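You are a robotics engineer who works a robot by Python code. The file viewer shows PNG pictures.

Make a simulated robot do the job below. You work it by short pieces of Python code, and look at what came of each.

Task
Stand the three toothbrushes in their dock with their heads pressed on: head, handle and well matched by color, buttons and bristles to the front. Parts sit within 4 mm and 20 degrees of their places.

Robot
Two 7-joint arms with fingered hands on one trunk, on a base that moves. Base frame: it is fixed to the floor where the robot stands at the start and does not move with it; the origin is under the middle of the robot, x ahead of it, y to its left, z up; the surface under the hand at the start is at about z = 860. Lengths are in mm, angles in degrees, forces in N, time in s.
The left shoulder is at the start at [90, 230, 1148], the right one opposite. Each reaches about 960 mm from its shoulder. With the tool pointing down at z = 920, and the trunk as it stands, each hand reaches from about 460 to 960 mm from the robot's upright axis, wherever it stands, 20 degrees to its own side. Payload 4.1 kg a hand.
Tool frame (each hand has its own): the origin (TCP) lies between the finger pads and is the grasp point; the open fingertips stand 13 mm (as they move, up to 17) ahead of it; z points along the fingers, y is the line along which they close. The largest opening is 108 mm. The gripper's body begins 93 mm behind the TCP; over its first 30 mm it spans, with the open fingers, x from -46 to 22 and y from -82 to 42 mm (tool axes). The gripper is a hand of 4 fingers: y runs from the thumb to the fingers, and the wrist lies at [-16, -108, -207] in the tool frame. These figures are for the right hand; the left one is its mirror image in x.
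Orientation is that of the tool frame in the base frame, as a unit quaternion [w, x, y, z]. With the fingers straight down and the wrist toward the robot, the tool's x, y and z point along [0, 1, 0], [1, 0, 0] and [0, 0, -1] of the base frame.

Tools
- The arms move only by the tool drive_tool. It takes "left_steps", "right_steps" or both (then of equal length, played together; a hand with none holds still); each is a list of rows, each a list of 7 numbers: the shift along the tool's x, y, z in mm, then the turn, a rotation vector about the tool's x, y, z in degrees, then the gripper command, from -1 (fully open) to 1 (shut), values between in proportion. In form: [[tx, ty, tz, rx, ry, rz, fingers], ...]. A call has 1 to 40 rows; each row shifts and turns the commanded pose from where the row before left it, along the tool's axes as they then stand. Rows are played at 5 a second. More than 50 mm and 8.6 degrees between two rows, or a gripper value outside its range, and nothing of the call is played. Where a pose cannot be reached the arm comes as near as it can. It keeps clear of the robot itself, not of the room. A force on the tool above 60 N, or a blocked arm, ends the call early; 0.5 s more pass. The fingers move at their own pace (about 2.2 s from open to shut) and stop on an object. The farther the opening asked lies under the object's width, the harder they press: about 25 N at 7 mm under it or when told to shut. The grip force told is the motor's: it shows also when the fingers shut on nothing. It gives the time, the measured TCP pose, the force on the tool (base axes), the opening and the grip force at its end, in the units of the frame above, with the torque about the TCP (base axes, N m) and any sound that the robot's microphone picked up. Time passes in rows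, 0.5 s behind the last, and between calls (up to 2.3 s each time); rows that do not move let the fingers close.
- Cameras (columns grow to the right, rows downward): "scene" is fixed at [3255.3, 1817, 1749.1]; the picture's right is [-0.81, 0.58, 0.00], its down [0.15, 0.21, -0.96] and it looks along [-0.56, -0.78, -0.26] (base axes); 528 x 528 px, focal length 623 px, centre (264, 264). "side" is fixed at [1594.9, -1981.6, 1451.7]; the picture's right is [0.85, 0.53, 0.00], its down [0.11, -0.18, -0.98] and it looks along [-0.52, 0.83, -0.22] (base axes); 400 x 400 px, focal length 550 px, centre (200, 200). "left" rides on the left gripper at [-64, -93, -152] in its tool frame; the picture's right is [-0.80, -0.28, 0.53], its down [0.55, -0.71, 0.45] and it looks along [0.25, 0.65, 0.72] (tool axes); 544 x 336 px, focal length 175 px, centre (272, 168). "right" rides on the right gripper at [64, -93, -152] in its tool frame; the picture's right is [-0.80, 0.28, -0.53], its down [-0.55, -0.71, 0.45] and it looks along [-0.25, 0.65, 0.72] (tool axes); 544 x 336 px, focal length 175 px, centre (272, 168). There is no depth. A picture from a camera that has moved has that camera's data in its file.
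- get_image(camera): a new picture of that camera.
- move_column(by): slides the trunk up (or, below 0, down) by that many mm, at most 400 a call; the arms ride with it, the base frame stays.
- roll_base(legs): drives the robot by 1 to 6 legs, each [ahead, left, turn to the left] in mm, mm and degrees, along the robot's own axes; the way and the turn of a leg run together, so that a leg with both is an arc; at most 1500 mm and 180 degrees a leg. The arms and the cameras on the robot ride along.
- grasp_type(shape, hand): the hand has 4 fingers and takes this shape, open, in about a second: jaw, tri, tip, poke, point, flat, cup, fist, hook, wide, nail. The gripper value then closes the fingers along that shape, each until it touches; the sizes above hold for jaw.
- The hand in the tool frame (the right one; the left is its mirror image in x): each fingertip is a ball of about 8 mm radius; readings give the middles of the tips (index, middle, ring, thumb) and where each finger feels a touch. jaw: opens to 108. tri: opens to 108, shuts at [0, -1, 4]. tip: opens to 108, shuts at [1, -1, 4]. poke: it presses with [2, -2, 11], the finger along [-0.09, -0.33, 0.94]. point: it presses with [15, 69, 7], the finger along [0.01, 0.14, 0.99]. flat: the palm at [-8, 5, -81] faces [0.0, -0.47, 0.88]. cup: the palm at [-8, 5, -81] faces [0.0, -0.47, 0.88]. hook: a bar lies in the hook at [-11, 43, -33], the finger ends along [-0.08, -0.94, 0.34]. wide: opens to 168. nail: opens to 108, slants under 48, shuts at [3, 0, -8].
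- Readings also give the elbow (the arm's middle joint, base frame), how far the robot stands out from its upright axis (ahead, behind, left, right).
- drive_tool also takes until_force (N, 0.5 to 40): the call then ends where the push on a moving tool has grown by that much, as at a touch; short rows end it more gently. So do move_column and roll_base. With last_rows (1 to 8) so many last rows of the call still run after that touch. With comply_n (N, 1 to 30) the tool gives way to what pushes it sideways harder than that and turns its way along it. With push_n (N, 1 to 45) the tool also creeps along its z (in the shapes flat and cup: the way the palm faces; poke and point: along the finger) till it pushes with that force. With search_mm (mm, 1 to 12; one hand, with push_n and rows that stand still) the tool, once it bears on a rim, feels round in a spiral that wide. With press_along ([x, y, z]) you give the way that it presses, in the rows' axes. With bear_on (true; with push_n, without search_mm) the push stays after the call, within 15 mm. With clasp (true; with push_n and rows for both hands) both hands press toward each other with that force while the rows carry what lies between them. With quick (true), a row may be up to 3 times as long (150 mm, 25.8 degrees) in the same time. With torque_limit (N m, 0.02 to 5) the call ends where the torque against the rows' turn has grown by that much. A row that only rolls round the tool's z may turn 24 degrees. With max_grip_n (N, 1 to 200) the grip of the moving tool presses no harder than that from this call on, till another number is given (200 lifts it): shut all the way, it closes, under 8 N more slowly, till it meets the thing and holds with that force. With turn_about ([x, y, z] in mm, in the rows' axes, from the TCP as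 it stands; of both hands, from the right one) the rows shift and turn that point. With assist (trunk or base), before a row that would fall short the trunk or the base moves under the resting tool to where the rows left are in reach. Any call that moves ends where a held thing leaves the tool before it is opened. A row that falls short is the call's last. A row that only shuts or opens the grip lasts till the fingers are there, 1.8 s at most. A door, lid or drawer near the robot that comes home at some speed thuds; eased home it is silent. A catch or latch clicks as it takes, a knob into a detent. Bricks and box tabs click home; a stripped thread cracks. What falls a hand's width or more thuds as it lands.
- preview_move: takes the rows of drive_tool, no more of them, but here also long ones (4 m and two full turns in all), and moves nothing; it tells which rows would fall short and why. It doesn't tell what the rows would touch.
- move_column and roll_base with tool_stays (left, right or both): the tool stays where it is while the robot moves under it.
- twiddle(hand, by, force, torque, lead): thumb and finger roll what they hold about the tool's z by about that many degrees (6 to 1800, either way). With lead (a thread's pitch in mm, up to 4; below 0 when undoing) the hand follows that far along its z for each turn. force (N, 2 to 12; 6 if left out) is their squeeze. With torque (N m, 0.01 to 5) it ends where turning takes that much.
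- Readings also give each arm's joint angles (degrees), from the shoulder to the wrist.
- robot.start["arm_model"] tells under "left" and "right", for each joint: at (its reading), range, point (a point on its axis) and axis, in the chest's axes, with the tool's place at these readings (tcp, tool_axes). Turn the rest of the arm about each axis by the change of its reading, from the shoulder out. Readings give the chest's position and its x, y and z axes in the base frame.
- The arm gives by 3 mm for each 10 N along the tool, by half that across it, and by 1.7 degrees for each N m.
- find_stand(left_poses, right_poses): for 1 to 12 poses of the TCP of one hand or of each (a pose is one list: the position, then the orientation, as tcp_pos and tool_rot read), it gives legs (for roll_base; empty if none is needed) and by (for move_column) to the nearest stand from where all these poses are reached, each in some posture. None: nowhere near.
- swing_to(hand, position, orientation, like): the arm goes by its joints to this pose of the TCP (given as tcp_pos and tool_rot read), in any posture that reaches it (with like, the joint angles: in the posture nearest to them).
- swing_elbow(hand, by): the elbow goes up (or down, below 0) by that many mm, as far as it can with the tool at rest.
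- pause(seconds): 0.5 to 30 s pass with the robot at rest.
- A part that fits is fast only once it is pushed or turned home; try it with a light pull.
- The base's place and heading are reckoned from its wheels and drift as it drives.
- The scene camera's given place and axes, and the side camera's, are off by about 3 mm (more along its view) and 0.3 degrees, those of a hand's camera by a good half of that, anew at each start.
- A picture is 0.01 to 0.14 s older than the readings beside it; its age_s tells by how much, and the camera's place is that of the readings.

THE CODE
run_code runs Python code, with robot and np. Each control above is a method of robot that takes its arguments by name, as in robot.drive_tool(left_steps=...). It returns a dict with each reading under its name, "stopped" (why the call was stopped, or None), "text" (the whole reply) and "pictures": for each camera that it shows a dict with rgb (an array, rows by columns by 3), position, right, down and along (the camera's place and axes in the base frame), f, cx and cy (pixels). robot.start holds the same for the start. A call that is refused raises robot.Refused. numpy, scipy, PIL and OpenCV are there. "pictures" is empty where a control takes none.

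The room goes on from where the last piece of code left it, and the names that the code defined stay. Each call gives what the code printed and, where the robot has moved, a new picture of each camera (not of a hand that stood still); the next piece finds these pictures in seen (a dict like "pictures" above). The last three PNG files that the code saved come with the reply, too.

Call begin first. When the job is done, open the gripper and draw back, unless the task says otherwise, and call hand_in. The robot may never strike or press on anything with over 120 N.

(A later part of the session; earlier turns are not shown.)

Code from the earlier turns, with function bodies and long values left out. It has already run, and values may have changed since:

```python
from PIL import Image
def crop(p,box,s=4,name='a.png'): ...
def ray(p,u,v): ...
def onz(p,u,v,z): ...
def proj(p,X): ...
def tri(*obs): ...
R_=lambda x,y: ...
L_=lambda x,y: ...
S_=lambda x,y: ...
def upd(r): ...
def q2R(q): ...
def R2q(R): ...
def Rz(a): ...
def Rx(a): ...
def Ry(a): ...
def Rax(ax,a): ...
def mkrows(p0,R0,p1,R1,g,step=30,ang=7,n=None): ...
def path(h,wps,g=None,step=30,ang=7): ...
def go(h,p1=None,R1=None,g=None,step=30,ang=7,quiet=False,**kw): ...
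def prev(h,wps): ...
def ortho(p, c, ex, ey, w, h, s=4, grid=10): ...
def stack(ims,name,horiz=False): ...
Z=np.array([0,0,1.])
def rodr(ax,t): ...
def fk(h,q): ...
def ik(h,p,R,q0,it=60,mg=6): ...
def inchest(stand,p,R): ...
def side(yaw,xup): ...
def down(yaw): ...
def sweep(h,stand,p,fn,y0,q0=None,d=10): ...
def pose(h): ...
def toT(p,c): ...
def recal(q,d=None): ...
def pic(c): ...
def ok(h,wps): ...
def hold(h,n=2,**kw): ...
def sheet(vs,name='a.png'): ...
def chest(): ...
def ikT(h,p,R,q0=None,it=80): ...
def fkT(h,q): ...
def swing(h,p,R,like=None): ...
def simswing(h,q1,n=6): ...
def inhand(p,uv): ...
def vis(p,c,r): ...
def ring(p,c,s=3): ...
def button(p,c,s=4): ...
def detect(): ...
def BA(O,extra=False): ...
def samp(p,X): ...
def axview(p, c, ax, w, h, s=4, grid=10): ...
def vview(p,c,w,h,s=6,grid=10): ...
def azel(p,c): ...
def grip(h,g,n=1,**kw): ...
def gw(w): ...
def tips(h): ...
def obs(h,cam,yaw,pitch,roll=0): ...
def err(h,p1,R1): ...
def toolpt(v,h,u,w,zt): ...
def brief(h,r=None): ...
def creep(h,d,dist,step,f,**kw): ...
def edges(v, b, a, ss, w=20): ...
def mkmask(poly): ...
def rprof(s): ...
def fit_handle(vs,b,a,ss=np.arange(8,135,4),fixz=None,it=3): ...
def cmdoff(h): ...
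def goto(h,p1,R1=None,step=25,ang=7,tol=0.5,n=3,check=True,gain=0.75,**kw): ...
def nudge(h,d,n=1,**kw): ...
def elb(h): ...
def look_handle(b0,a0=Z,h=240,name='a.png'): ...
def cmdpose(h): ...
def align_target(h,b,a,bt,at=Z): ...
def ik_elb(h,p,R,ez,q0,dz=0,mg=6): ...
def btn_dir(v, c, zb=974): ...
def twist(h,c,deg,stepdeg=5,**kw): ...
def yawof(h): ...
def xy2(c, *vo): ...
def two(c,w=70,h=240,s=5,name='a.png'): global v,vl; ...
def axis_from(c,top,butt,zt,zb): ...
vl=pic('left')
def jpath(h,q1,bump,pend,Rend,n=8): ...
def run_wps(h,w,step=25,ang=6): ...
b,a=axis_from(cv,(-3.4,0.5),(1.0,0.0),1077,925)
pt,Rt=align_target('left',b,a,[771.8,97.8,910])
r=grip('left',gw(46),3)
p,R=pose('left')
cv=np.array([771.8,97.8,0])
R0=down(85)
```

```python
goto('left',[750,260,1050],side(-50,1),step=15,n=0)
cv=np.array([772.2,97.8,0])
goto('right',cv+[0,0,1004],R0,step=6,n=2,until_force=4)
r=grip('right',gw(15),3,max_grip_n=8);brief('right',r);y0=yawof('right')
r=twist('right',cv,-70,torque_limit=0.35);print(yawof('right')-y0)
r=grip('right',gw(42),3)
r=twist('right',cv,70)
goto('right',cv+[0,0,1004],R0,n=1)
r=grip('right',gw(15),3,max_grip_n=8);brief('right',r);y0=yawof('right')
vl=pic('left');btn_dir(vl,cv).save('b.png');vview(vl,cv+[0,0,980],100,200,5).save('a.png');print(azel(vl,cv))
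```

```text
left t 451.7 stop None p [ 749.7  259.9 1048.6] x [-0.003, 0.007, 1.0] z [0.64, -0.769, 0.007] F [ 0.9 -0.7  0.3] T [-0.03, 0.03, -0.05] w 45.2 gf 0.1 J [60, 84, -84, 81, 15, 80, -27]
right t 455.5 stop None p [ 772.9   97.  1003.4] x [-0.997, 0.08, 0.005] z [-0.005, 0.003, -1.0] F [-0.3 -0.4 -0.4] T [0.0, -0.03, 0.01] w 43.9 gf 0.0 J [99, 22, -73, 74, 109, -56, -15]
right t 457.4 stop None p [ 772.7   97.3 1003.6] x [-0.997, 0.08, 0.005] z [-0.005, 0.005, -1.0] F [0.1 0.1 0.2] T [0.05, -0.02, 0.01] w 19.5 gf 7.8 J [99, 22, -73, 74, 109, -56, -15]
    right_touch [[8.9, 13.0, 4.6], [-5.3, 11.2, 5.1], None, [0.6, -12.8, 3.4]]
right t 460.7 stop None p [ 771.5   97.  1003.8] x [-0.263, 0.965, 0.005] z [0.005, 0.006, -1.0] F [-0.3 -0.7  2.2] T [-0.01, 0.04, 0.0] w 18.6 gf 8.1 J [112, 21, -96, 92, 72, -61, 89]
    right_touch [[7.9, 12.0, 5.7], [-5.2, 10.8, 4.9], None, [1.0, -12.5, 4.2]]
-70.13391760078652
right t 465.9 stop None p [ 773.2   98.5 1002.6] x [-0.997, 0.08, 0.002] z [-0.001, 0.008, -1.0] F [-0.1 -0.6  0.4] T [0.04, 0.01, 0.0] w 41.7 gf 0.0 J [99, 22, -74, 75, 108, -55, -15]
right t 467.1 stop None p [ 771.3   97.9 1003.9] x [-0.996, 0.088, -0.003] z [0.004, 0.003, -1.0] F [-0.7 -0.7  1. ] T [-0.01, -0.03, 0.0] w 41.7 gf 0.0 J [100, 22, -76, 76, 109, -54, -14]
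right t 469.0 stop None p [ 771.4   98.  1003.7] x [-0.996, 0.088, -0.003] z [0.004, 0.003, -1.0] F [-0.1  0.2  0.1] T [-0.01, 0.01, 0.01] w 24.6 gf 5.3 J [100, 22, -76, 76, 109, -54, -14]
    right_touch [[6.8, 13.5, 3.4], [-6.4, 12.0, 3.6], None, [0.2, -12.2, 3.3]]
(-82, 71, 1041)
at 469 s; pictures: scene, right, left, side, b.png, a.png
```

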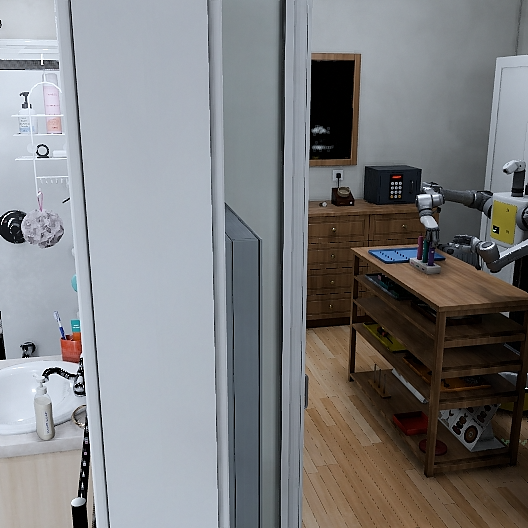

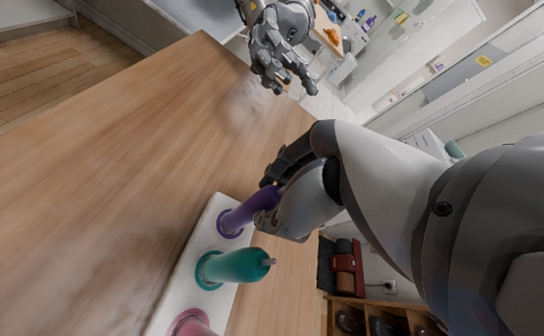

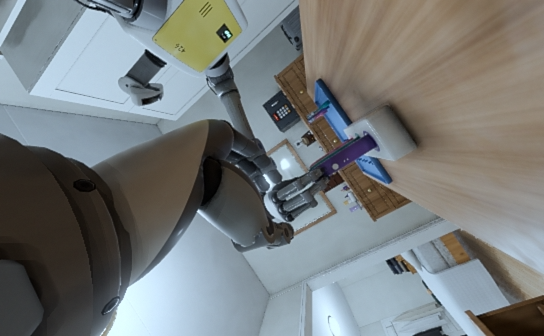

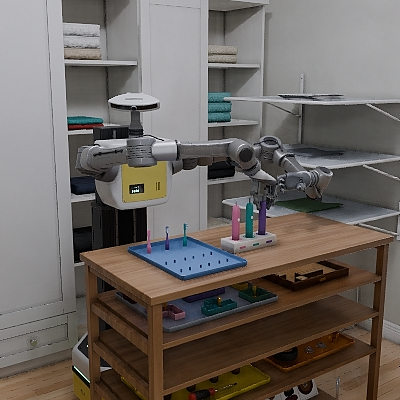

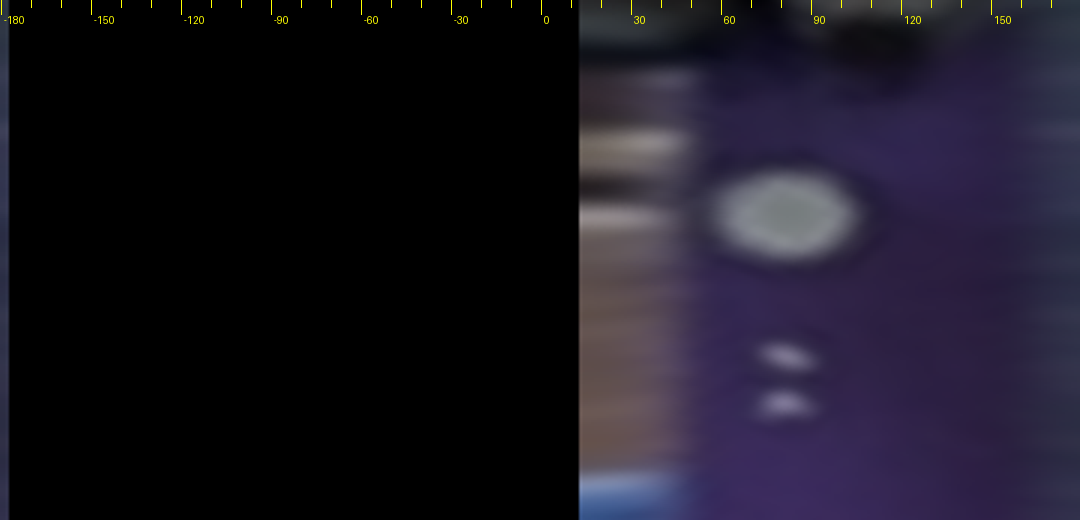

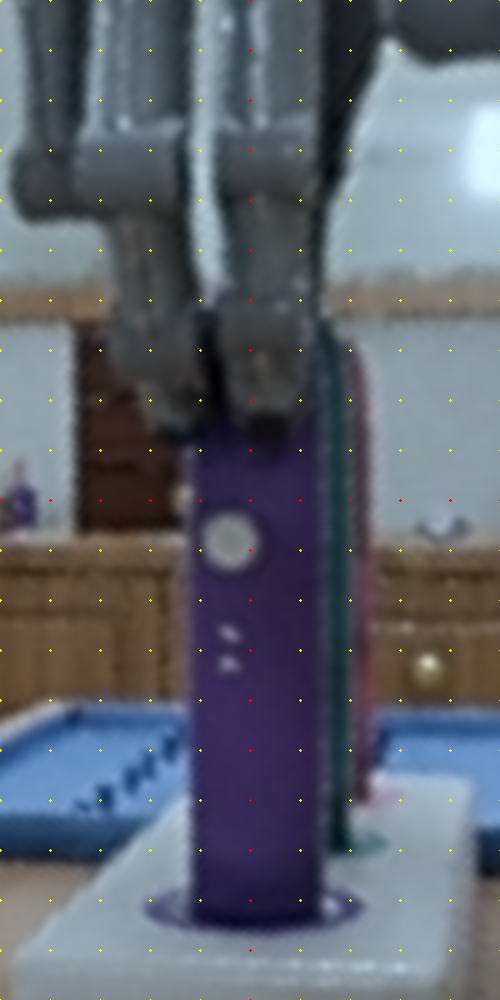

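```python
r=twist('right',cv,-77,torque_limit=0.35);print(yawof('right')-y0)
r=grip('right',gw(44),3);brief('right',r)
p,R=pose('right');goto('right',p+[0,0,110],step=10,n=0)
goto('right',[740,-200,1130],down(10),n=0)
v=pic('right');vl=pic('left');vs=pic('side');vc=pic('scene')
stack([vview(x,[771,36,960],200,220,3) for x in(vl,vs,vc)],'a.png',True)
```

```text
right t 472.7 stop None p [ 771.3   97.5 1004.9] x [-0.138, 0.99, -0.0] z [-0.003, -0.001, -1.0] F [-0.1 -0.  -0.5] T [0.01, -0.01, 0.0] w 20.6 gf 5.2 J [116, 19, -99, 90, 77, -62, 95]
    right_touch [[8.7, 13.5, 4.8], [-6.1, 12.0, 5.2], None, [0.7, -13.0, 3.8]]
-76.9875942217946
right t 474.5 stop None p [ 771.7   97.7 1004.8] x [-0.14, 0.99, -0.003] z [-0.002, -0.003, -1.0] F [-0.1 -0.   0.5] T [0.01, -0.03, 0.0] w 43.1 gf 0.0 J [116, 18, -99, 90, 77, -62, 95]
right t 477.3 stop None p [ 771.7   96.1 1113.7] x [-0.14, 0.99, -0.003] z [-0.002, -0.003, -1.0] F [ 0.1 -0.4  0.4] T [0.01, -0.02, -0.01] w 43.1 gf 0.0 J [122, 21, -92, 84, 87, -68, 84]
right t 480.5 stop None p [ 738.7 -200.9 1132. ] x [-0.173, 0.985, 0.001] z [-0.002, 0.001, -1.0] F [0.5 0.4 1.2] T [0.03, 0.01, -0.02] w 43.1 gf 0.1 J [119, 65, -95, 120, 84, -64, 74]
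at 480 s; pictures: scene, right, side, a.png
```

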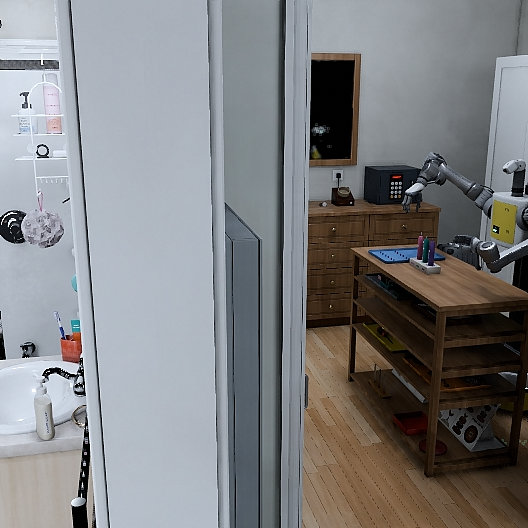

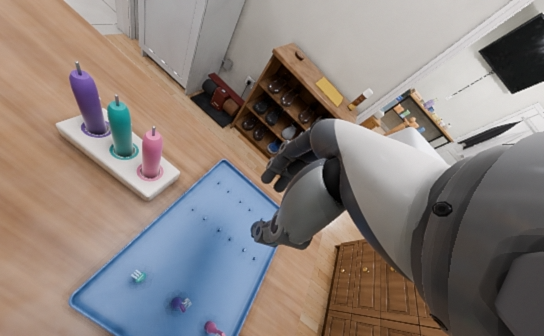

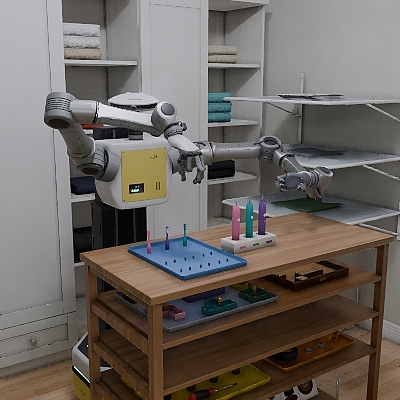

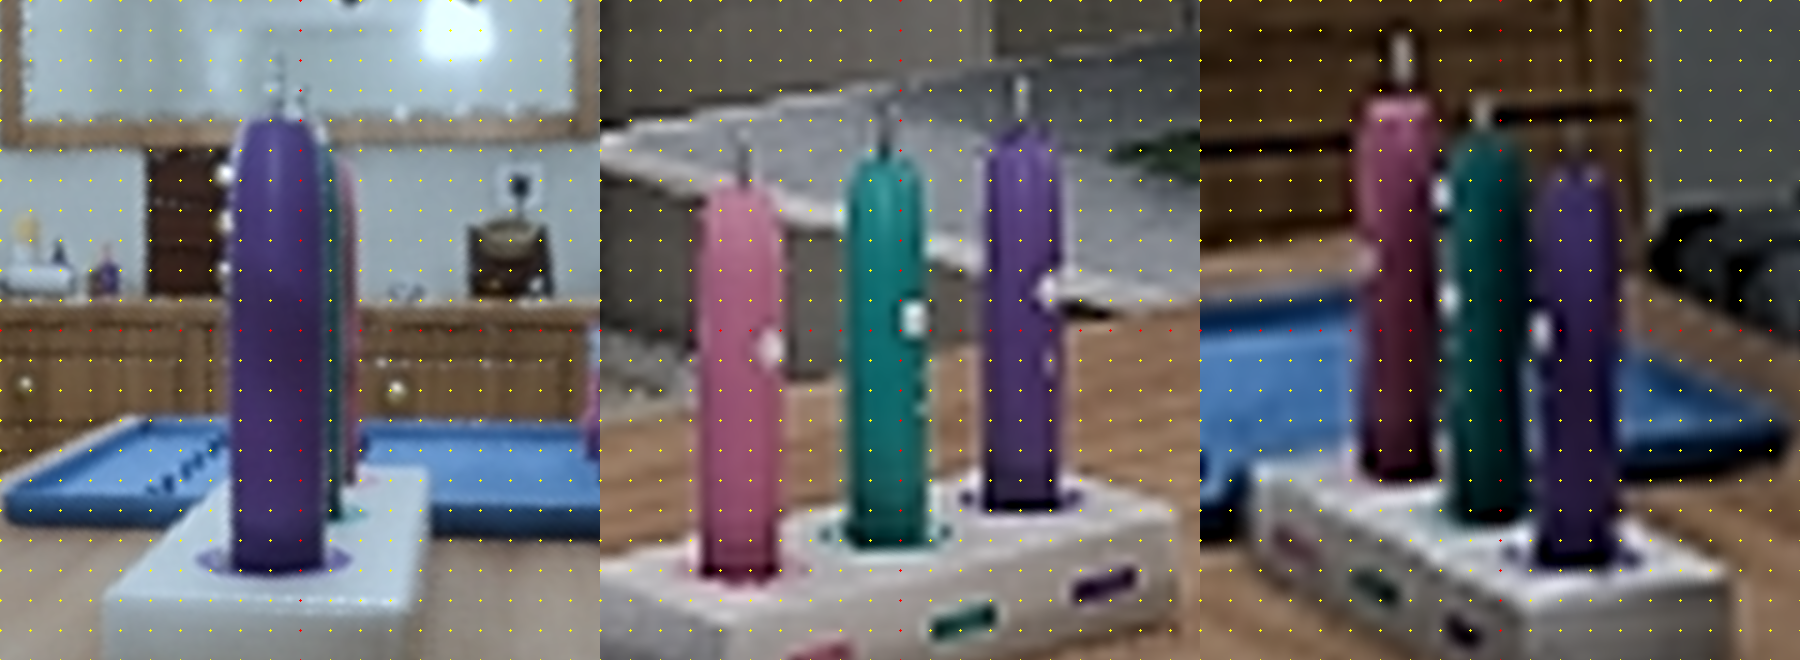

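```python
grip('right',gw(30),2)
HD={'gr':np.array([634,-152,864.]),'pur':np.array([632.5,-227.5,864.]),'pink':np.array([632,-302.5,864.])}
c=HD['pur']
VH=[]
for p,yaw in[([690,-300,1000],20),([680,-210,990],100),([640,-230,985],75),([640,-230,985],25)]:
    goto('right',p,down(yaw),n=0);hold('right',2);VH.append(pic('right'));print(elb('right'))
print([azel(x,c) for x in VH])
stack([vview(x,c+[0,0,40],50,130,6) for x in VH],'a.png',True)
sheet(VH,'b.png')
```

```text
right t 483.8 stop None p [ 690.3 -299.6 1002.6] x [-0.343, 0.939, -0.001] z [0.004, 0.0, -1.0] F [-1.  -0.1  0. ] T [-0.02, -0.01, 0.02] w 31.0 gf 0.0 J [105, 82, -103, 136, 63, -50, 69]
[ 395.8 -626.7 1282. ]
right t 487.7 stop None p [ 678.4 -209.5  989.5] x [-0.984, -0.177, 0.006] z [-0.006, -0.002, -1.0] F [-0.2 -0.1  0.3] T [0.03, 0.02, -0.03] w 31.0 gf 0.2 J [96, 66, -83, 111, 132, -56, -46]
[ 487.7 -565.9 1250.6]
right t 489.6 stop None p [ 641.3 -229.1  985.8] x [-0.966, 0.26, -0.005] z [0.006, 0.002, -1.0] F [-0.4  0.  -0.4] T [-0.0, -0.02, 0.03] w 31.0 gf 0.1 J [104, 76, -97, 131, 109, -36, -8]
[ 424.9 -605.2 1285.9]
right t 492.1 stop None p [ 640.2 -229.4  984.6] x [-0.419, 0.908, 0.004] z [-0.003, 0.003, -1.0] F [-0.5  0.2 -0.8] T [-0.01, -0.02, -0.02] w 31.0 gf 0.0 J [104, 76, -102, 144, 56, -53, 80]
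[ 430.2 -605.2 1278.8]
[(41, 77, 299), (93, 73, 292), (45, 69, 294), (-8, 70, 293)]
at 493 s; pictures: scene, right, side, a.png, b.png
```

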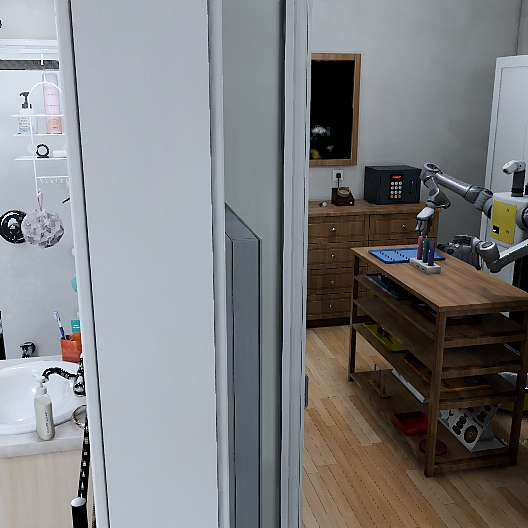

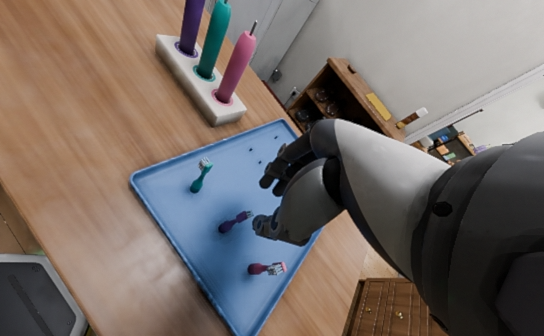

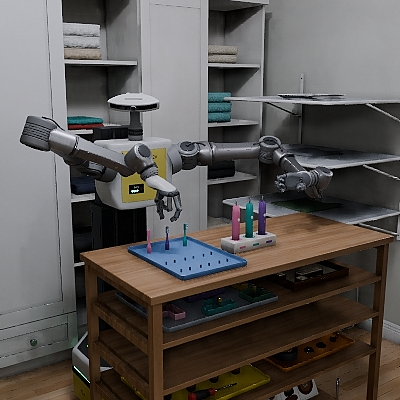

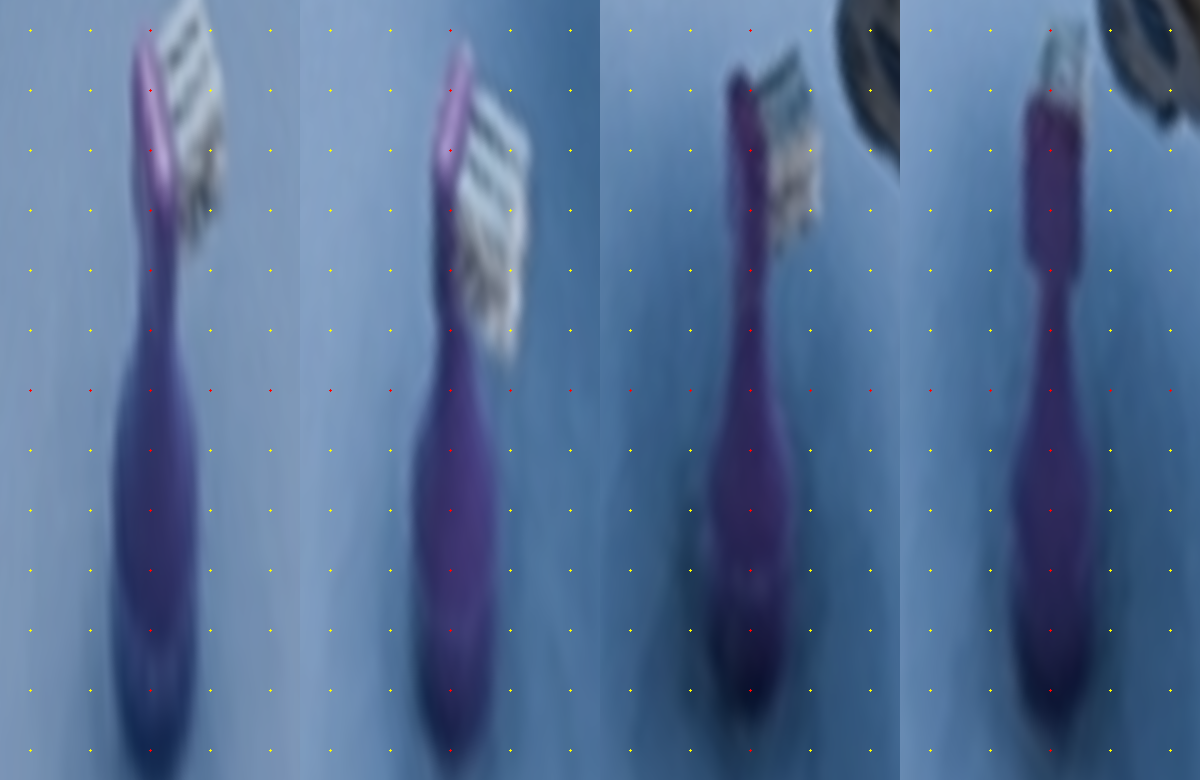

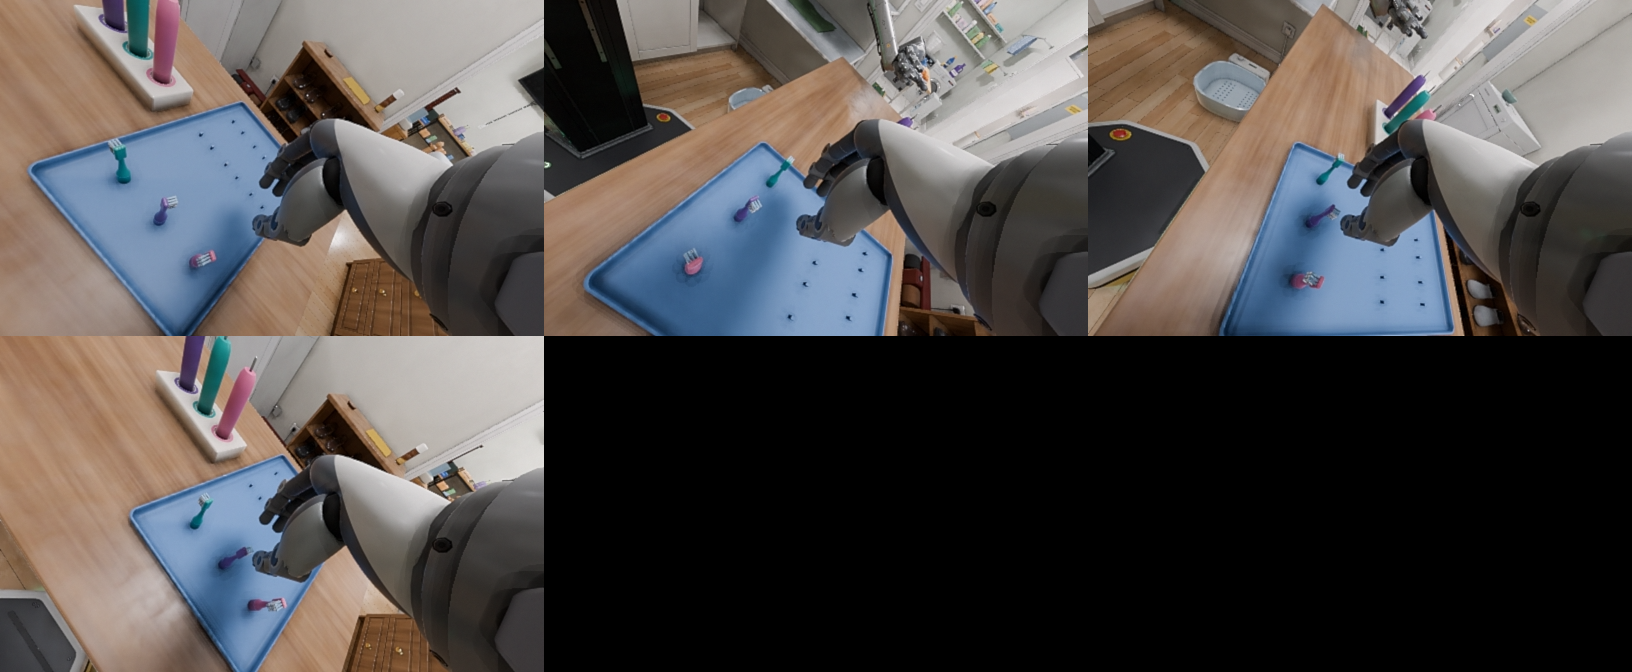

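```python
for dz in(0,80,150):
    print('dz',dz)
    for p,yaw,ez in[([633,-228,884],15,1230),([633,-228,990],15,1280),([632,-302,884],105,1200),([634,-152,884],75,1200),([772,98,1070],36,1280),([770,-26,1070],-54,1350),([771,36,1070],-15,1320)]:
        q,e,pts=ik_elb('right',p,down(yaw),ez+dz*.7,[100,50,-85,110,80,-60,75-yaw],dz,mg=2);print('  ',p,yaw,q.round(),round(e,1),pts[3].round())
```

```text
dz 0
   [633, -228, 884] 15 [ 108.   65. -128.  142.   28.  -52.  111.] 0.2 [ 479. -550. 1286.]
   [633, -228, 990] 15 [ 139.   62. -145.  142.   43.  -35.  110.] 5.4 [ 407. -503. 1419.]
   [632, -302, 884] 105 [ 81.  75. -82. 117. 128. -55. -61.] 0.0 [ 435. -624. 1200.]
   [634, -152, 884] 75 [ 88.  63. -93. 131.  77. -34.  17.] 0.0 [ 498. -565. 1200.]
   [772, 98, 1070] 36 [110.  25. -83.  88.  81. -60.  57.] 0.0 [ 568. -299. 1280.]
   [770, -26, 1070] -54 [ 125.   20. -101.   83.  102.  -94.  132.] 0.0 [ 526. -241. 1350.]
   [771, 36, 1070] -15 [117.  24. -91.  91.  82. -83. 106.] 0.0 [ 548. -274. 1320.]
dz 80
   [633, -228, 884] 15 [  92.   60. -124.  137.   16.  -56.  114.] 0.0 [ 506. -553. 1286.]
   [633, -228, 990] 15 [ 120.   62. -139.  142.   27.  -45.  118.] 0.2 [ 465. -522. 1424.]
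   [632, -302, 884] 105 [ 79.  71. -91. 115. 125. -47. -66.] 0.0 [ 455. -612. 1256.]
   [634, -152, 884] 75 [  86.   58. -107.  127.   58.  -24.   27.] 0.0 [ 517. -546. 1256.]
   [772, 98, 1070] 36 [107.  24. -92.  91.  74. -52.  65.] 0.0 [ 576. -297. 1336.]
   [770, -26, 1070] -54 [ 122.   17. -108.   86.  101.  -86.  138.] 0.0 [ 536. -229. 1406.]
   [771, 36, 1070] -15 [115.  21. -99.  94.  78. -76. 114.] 0.0 [ 558. -266. 1376.]
dz 150
   [633, -228, 884] 15 [  91.   52. -135.  129.    4.  -53.  128.] 0.0 [ 537. -513. 1335.]
   [633, -228, 990] 15 [  97.   63. -124.  140.   22.  -56.  111.] 0.0 [ 495. -557. 1385.]
   [632, -302, 884] 105 [  78.   66. -100.  110.  126.  -39.  -72.] 0.0 [ 479. -592. 1305.]
   [634, -152, 884] 75 [  85.   52. -120.  118.   29.  -13.   51.] 0.0 [ 537. -518. 1305.]
   [772, 98, 1070] 36 [ 105.   22. -100.   92.   67.  -44.   72.] 0.0 [ 581. -287. 1385.]
   [770, -26, 1070] -54 [ 121.   12. -116.   87.  101.  -77.  142.] 0.0 [ 539. -203. 1455.]
   [771, 36, 1070] -15 [ 113.   18. -107.   94.   75.  -69.  120.] 0.0 [ 564. -249. 1425.]
at 493 s; pictures: none, as the robot has not moved
```

```python
HD['pur']=np.array([633.1,-228,864.]);c=HD['pur'];Rh=down(45)
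grip('right',gw(40),2)
tg=c+[0,0,19.5]-1.3*Rh[:,1]
print(ok('right',[(tg+[0,0,100],Rh),(tg,Rh)]))
goto('right',tg+[0,0,95],Rh,n=1)
goto('right',tg+[0,0,50],Rh,step=6,n=1,until_force=3)
va=pic('right')
goto('right',tg,Rh,step=5,n=3,until_force=3);print(tg,elb('right'))
v=pic('right')
stack([Image.fromarray(x['rgb']).crop((210,140,330,270)).resize((840,910),Image.BICUBIC) for x in(va,v)],'a.png',True)
vview(v,c+[0,0,30],70,130,8).save('b.png')
```

```text
True
right t 494.9 stop None p [ 631.8 -229.5  978.7] x [-0.707, 0.707, -0.004] z [0.004, -0.003, -1.0] F [ 0.3 -0.6  0.4] T [-0.01, -0.0, -0.03] w 40.1 gf 0.1 J [104, 78, -103, 142, 65, -40, 54]
right t 497.9 stop None p [ 631.4 -228.7  933.5] x [-0.708, 0.706, 0.002] z [0.003, 0.005, -1.0] F [ 0.1 -0.1 -1.1] T [-0.0, 0.01, 0.01] w 40.1 gf 0.0 J [96, 76, -104, 141, 53, -38, 59]
right t 501.0 stop None p [ 631.9 -229.1  883.9] x [-0.708, 0.706, -0.002] z [-0.001, -0.004, -1.0] F [-0.7 -0.2  0.3] T [0.0, -0.01, 0.01] w 40.1 gf 0.0 J [88, 74, -104, 139, 42, -39, 62]
[ 632.2 -228.9  883.5] [ 443.5 -618.3 1209.9]
at 501 s; pictures: scene, right, side, a.png, b.png
```

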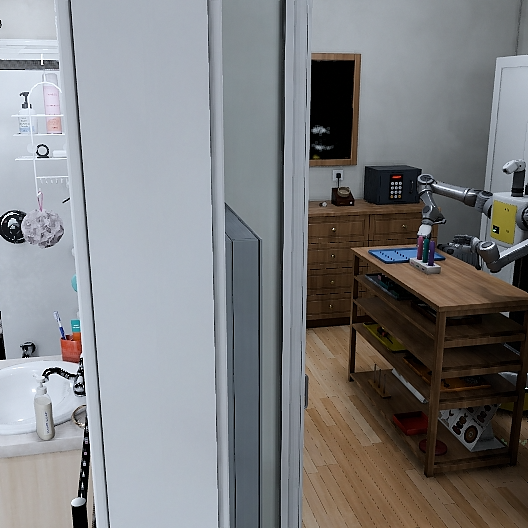

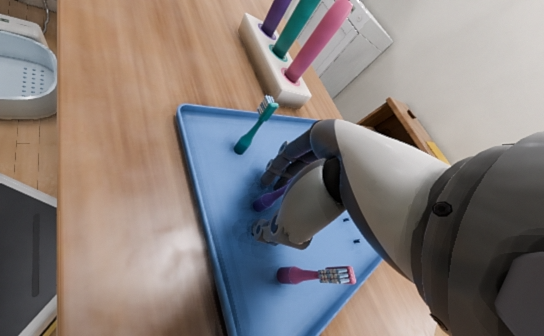

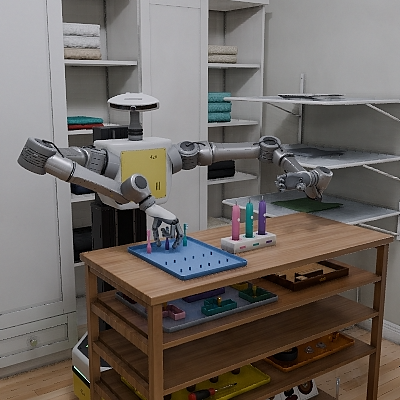

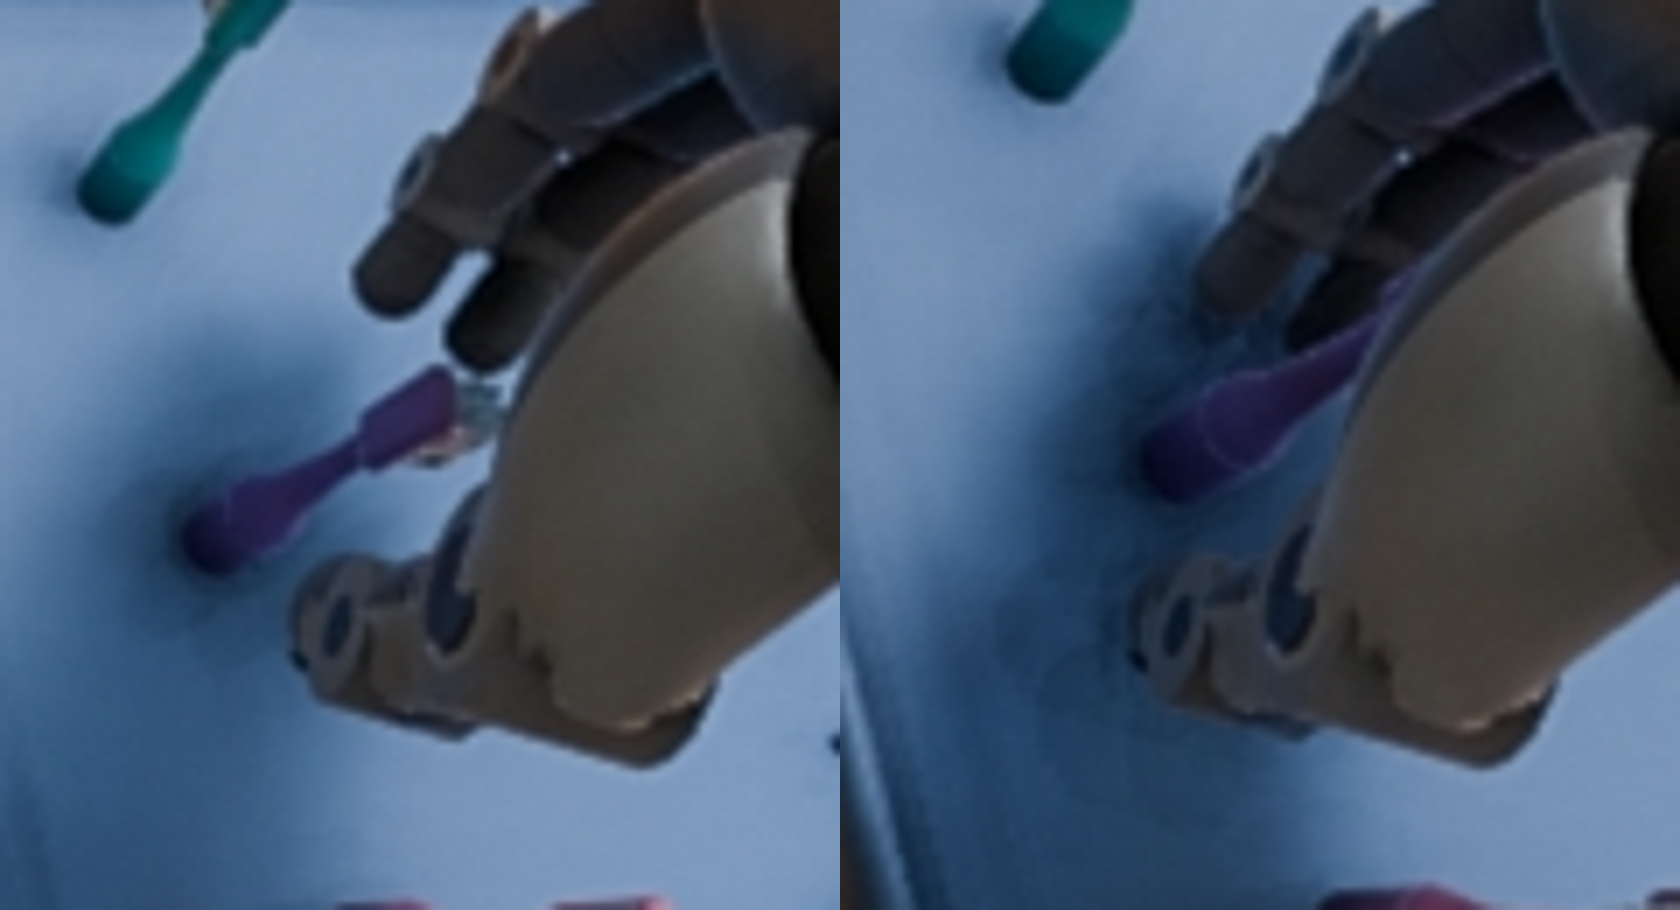

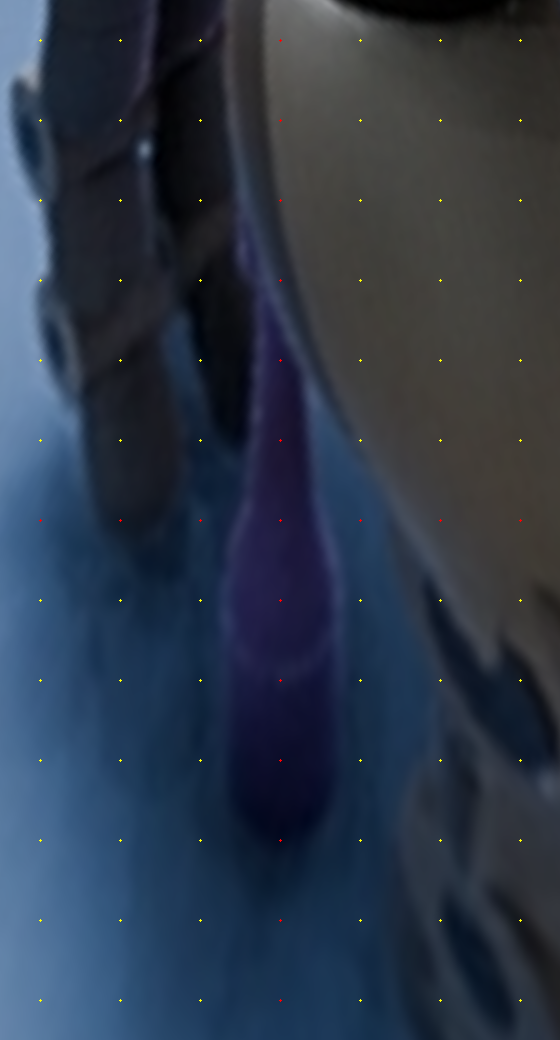

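```python
nudge('right',-0.6*Rh[:,1])
r=grip('right',gw(18),2,max_grip_n=6);tips('right')
va=pic('right')
r=grip('right',gw(0),4,max_grip_n=6);brief('right',r);tips('right')
v=pic('right')
stack([Image.fromarray(x['rgb']).crop((210,140,330,270)).resize((840,910),Image.BICUBIC) for x in(va,v)],'a.png',True)
stack([vview(x,c+[0,0,30],70,130,8) for x in(va,v)],'b.png',True)
```

```text
right t 501.5 stop None p [ 631.9 -229.1  884. ] x [-0.708, 0.706, -0.002] z [-0.001, -0.004, -1.0] F [ 0.3  0.7 -1.4] T [-0.02, -0.01, 0.02] w 40.1 gf 0.0 J [88, 74, -104, 139, 42, -39, 62]
tri g 0.67 w 17.6 gf 0.1 [[9.0, 16.6, 4.4], [-9.5, 15.8, 4.2], [-27.5, -8.6, -60.0], [-0.8, -16.0, 3.5]]
right t 504.9 stop None p [ 631.8 -229.1  884.2] x [-0.708, 0.706, -0.002] z [-0.001, -0.004, -1.0] F [0.2 0.2 0.2] T [0.01, -0.02, -0.01] w 3.2 gf 4.5 J [88, 74, -104, 139, 42, -39, 62]
    right_touch [[5.9, 4.8, 4.8], [-5.5, 4.1, 3.9], None, [0.6, -6.4, 2.8]]
tri g 1.0 w 3.2 gf 4.5 [[9.8, 9.2, 5.2], [-9.2, 8.2, 4.2], [-27.2, -6.8, -66.3], [-0.1, -12.5, 4.2]]
at 505 s; pictures: scene, right, side, a.png, b.png
```

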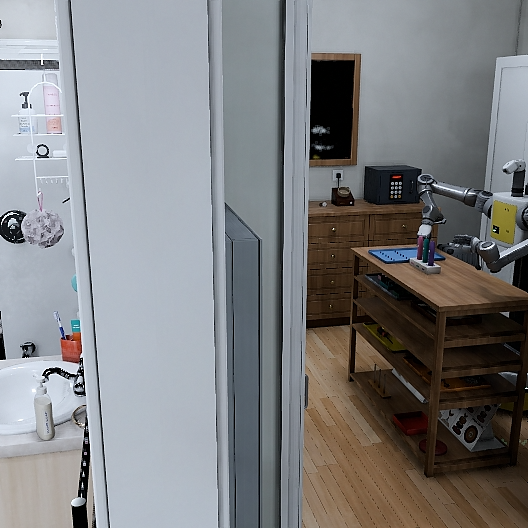

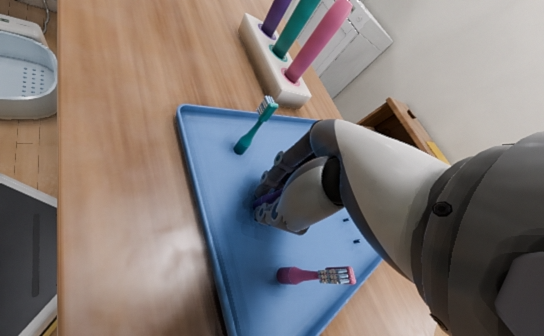

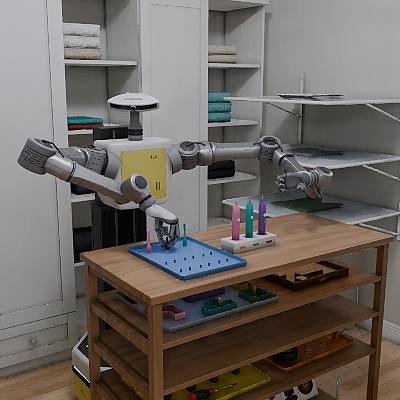

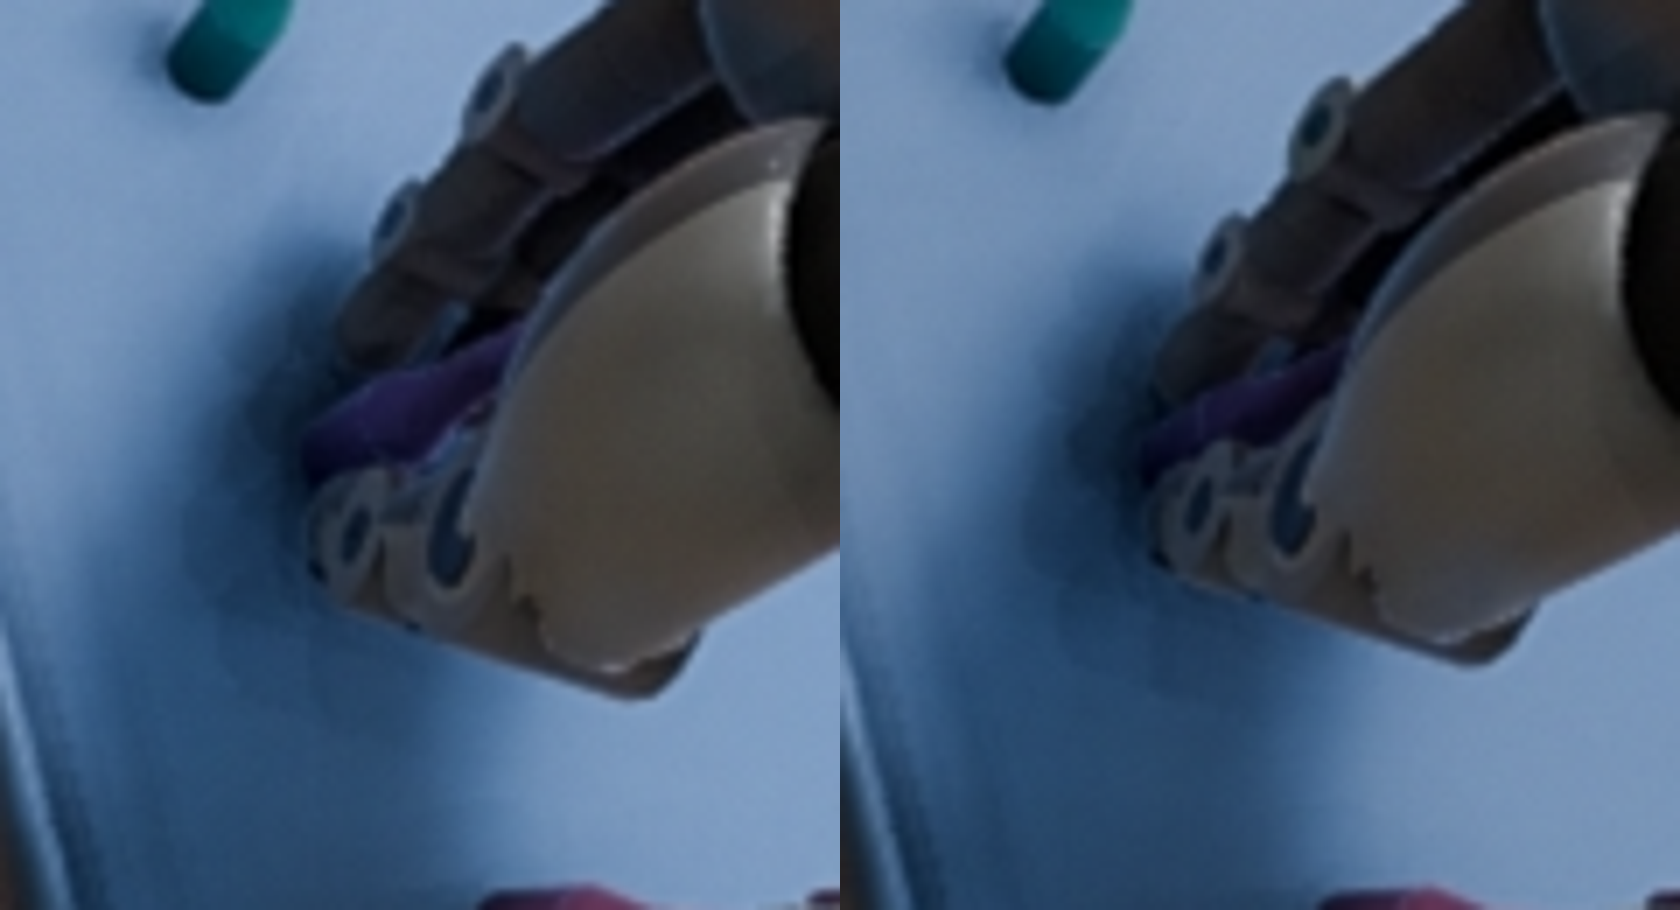

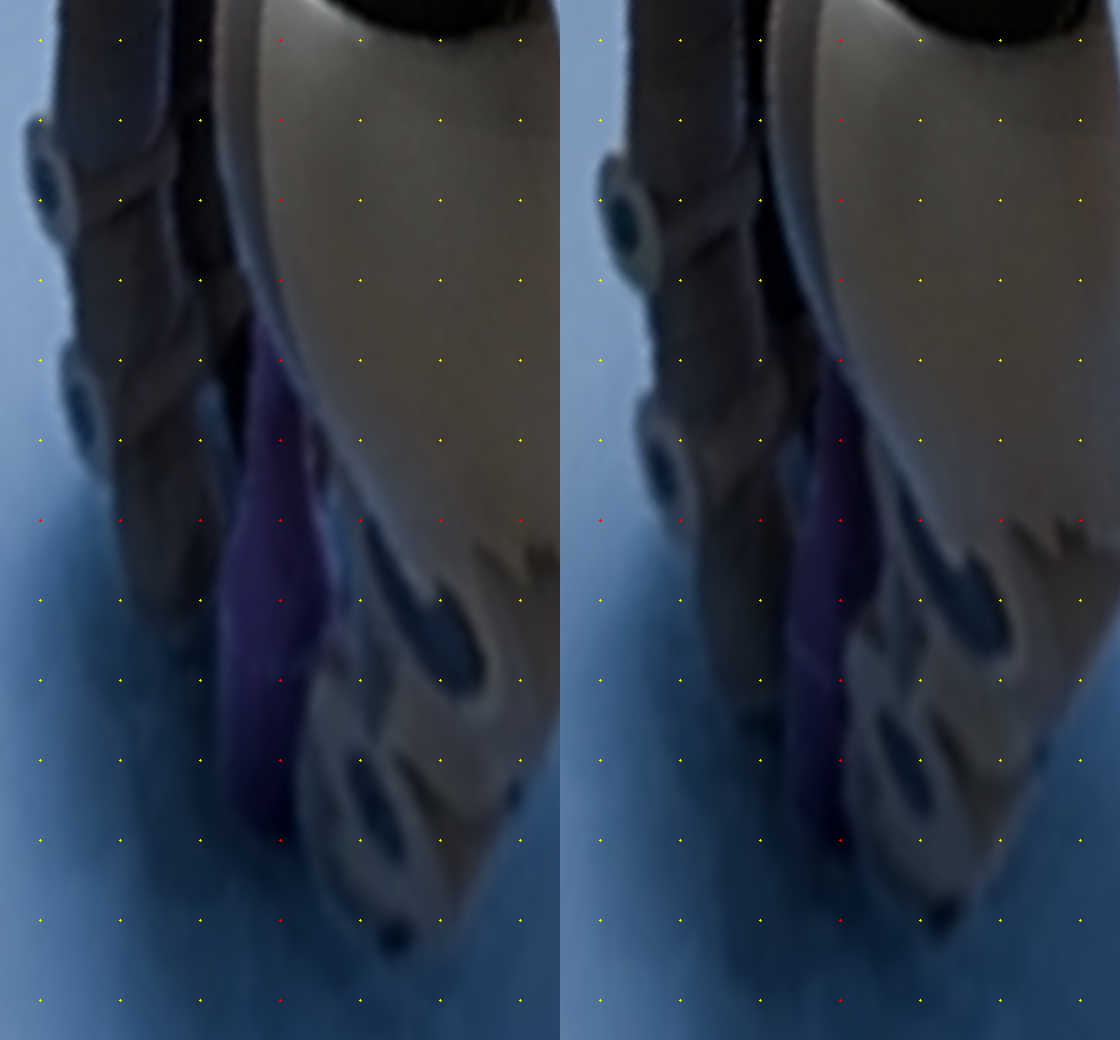

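```python
nudge('right',[0,0,8],3)
r=hold('right',5);brief('right',r)
goto('right',[634,-229,990],Rh,step=12,n=0)
goto('right',[680,-200,1120],down(55),step=20,n=0)
goto('right',[772,98,1120],down(66),step=20,n=1);print(elb('right'))
v=pic('right');vl=pic('left')
ph=pose('right')[0]
stack([vview(x,ph+[0,0,-20],160,220,4) for x in(v,vl)],'a.png',True)
```

```text
right t 505.9 stop None p [ 631.4 -228.6  891.6] x [-0.708, 0.706, -0.002] z [-0.001, -0.004, -1.0] F [-0.2  0.6 -1. ] T [0.0, 0.02, 0.01] w 3.3 gf 4.3 J [89, 74, -104, 140, 44, -39, 62]
    right_touch [[6.2, 6.1, 4.9], [-5.3, 3.7, 3.8], None, [-0.2, -7.1, 3.2]]
right t 507.4 stop None p [ 631.6 -228.5  891.9] x [-0.708, 0.706, -0.002] z [-0.001, -0.004, -1.0] F [ 0.8  0.5 -0.2] T [-0.01, 0.01, 0.01] w 5.0 gf 4.7 J [89, 74, -104, 140, 44, -39, 62]
    right_touch [[5.8, 6.4, 5.3], [-5.2, 4.1, 4.2], None, [-0.9, -6.7, 2.1]]
right t 509.6 stop None p [ 632.3 -229.4  989.6] x [-0.702, 0.712, 0.005] z [-0.001, 0.006, -1.0] F [ 0.9  0.6 -0.7] T [-0.02, 0.0, -0.03] w 5.0 gf 4.4 J [106, 79, -104, 141, 67, -39, 53]
    right_touch [[6.7, 4.7, 3.9], [-5.3, 4.6, 4.3], None, [-0.1, -7.7, 3.3]]
right t 511.8 stop None p [ 680.8 -200.7 1119.1] x [-0.819, 0.573, -0.004] z [0.002, -0.004, -1.0] F [-0.1 -0.6 -0.9] T [0.02, 0.01, 0.01] w 5.0 gf 4.0 J [119, 73, -95, 123, 110, -46, 18]
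    right_touch [[5.3, 5.1, 3.6], [-5.2, 4.4, 3.9], None, [0.4, -7.5, 2.7]]
right t 516.6 stop None p [ 770.9   98.1 1118.8] x [-0.914, 0.405, 0.002] z [-0.002, 0.0, -1.0] F [ 0.   0.4 -0.1] T [-0.02, -0.01, 0.03] w 4.8 gf 4.3 J [116, 26, -85, 77, 114, -50, 8]
    right_touch [[6.2, 4.8, 4.2], [-5.0, 4.8, 4.1], None, [-0.4, -6.6, 3.6]]
[ 548.7 -297.7 1324.1]
at 517 s; pictures: scene, right, side, a.png
```

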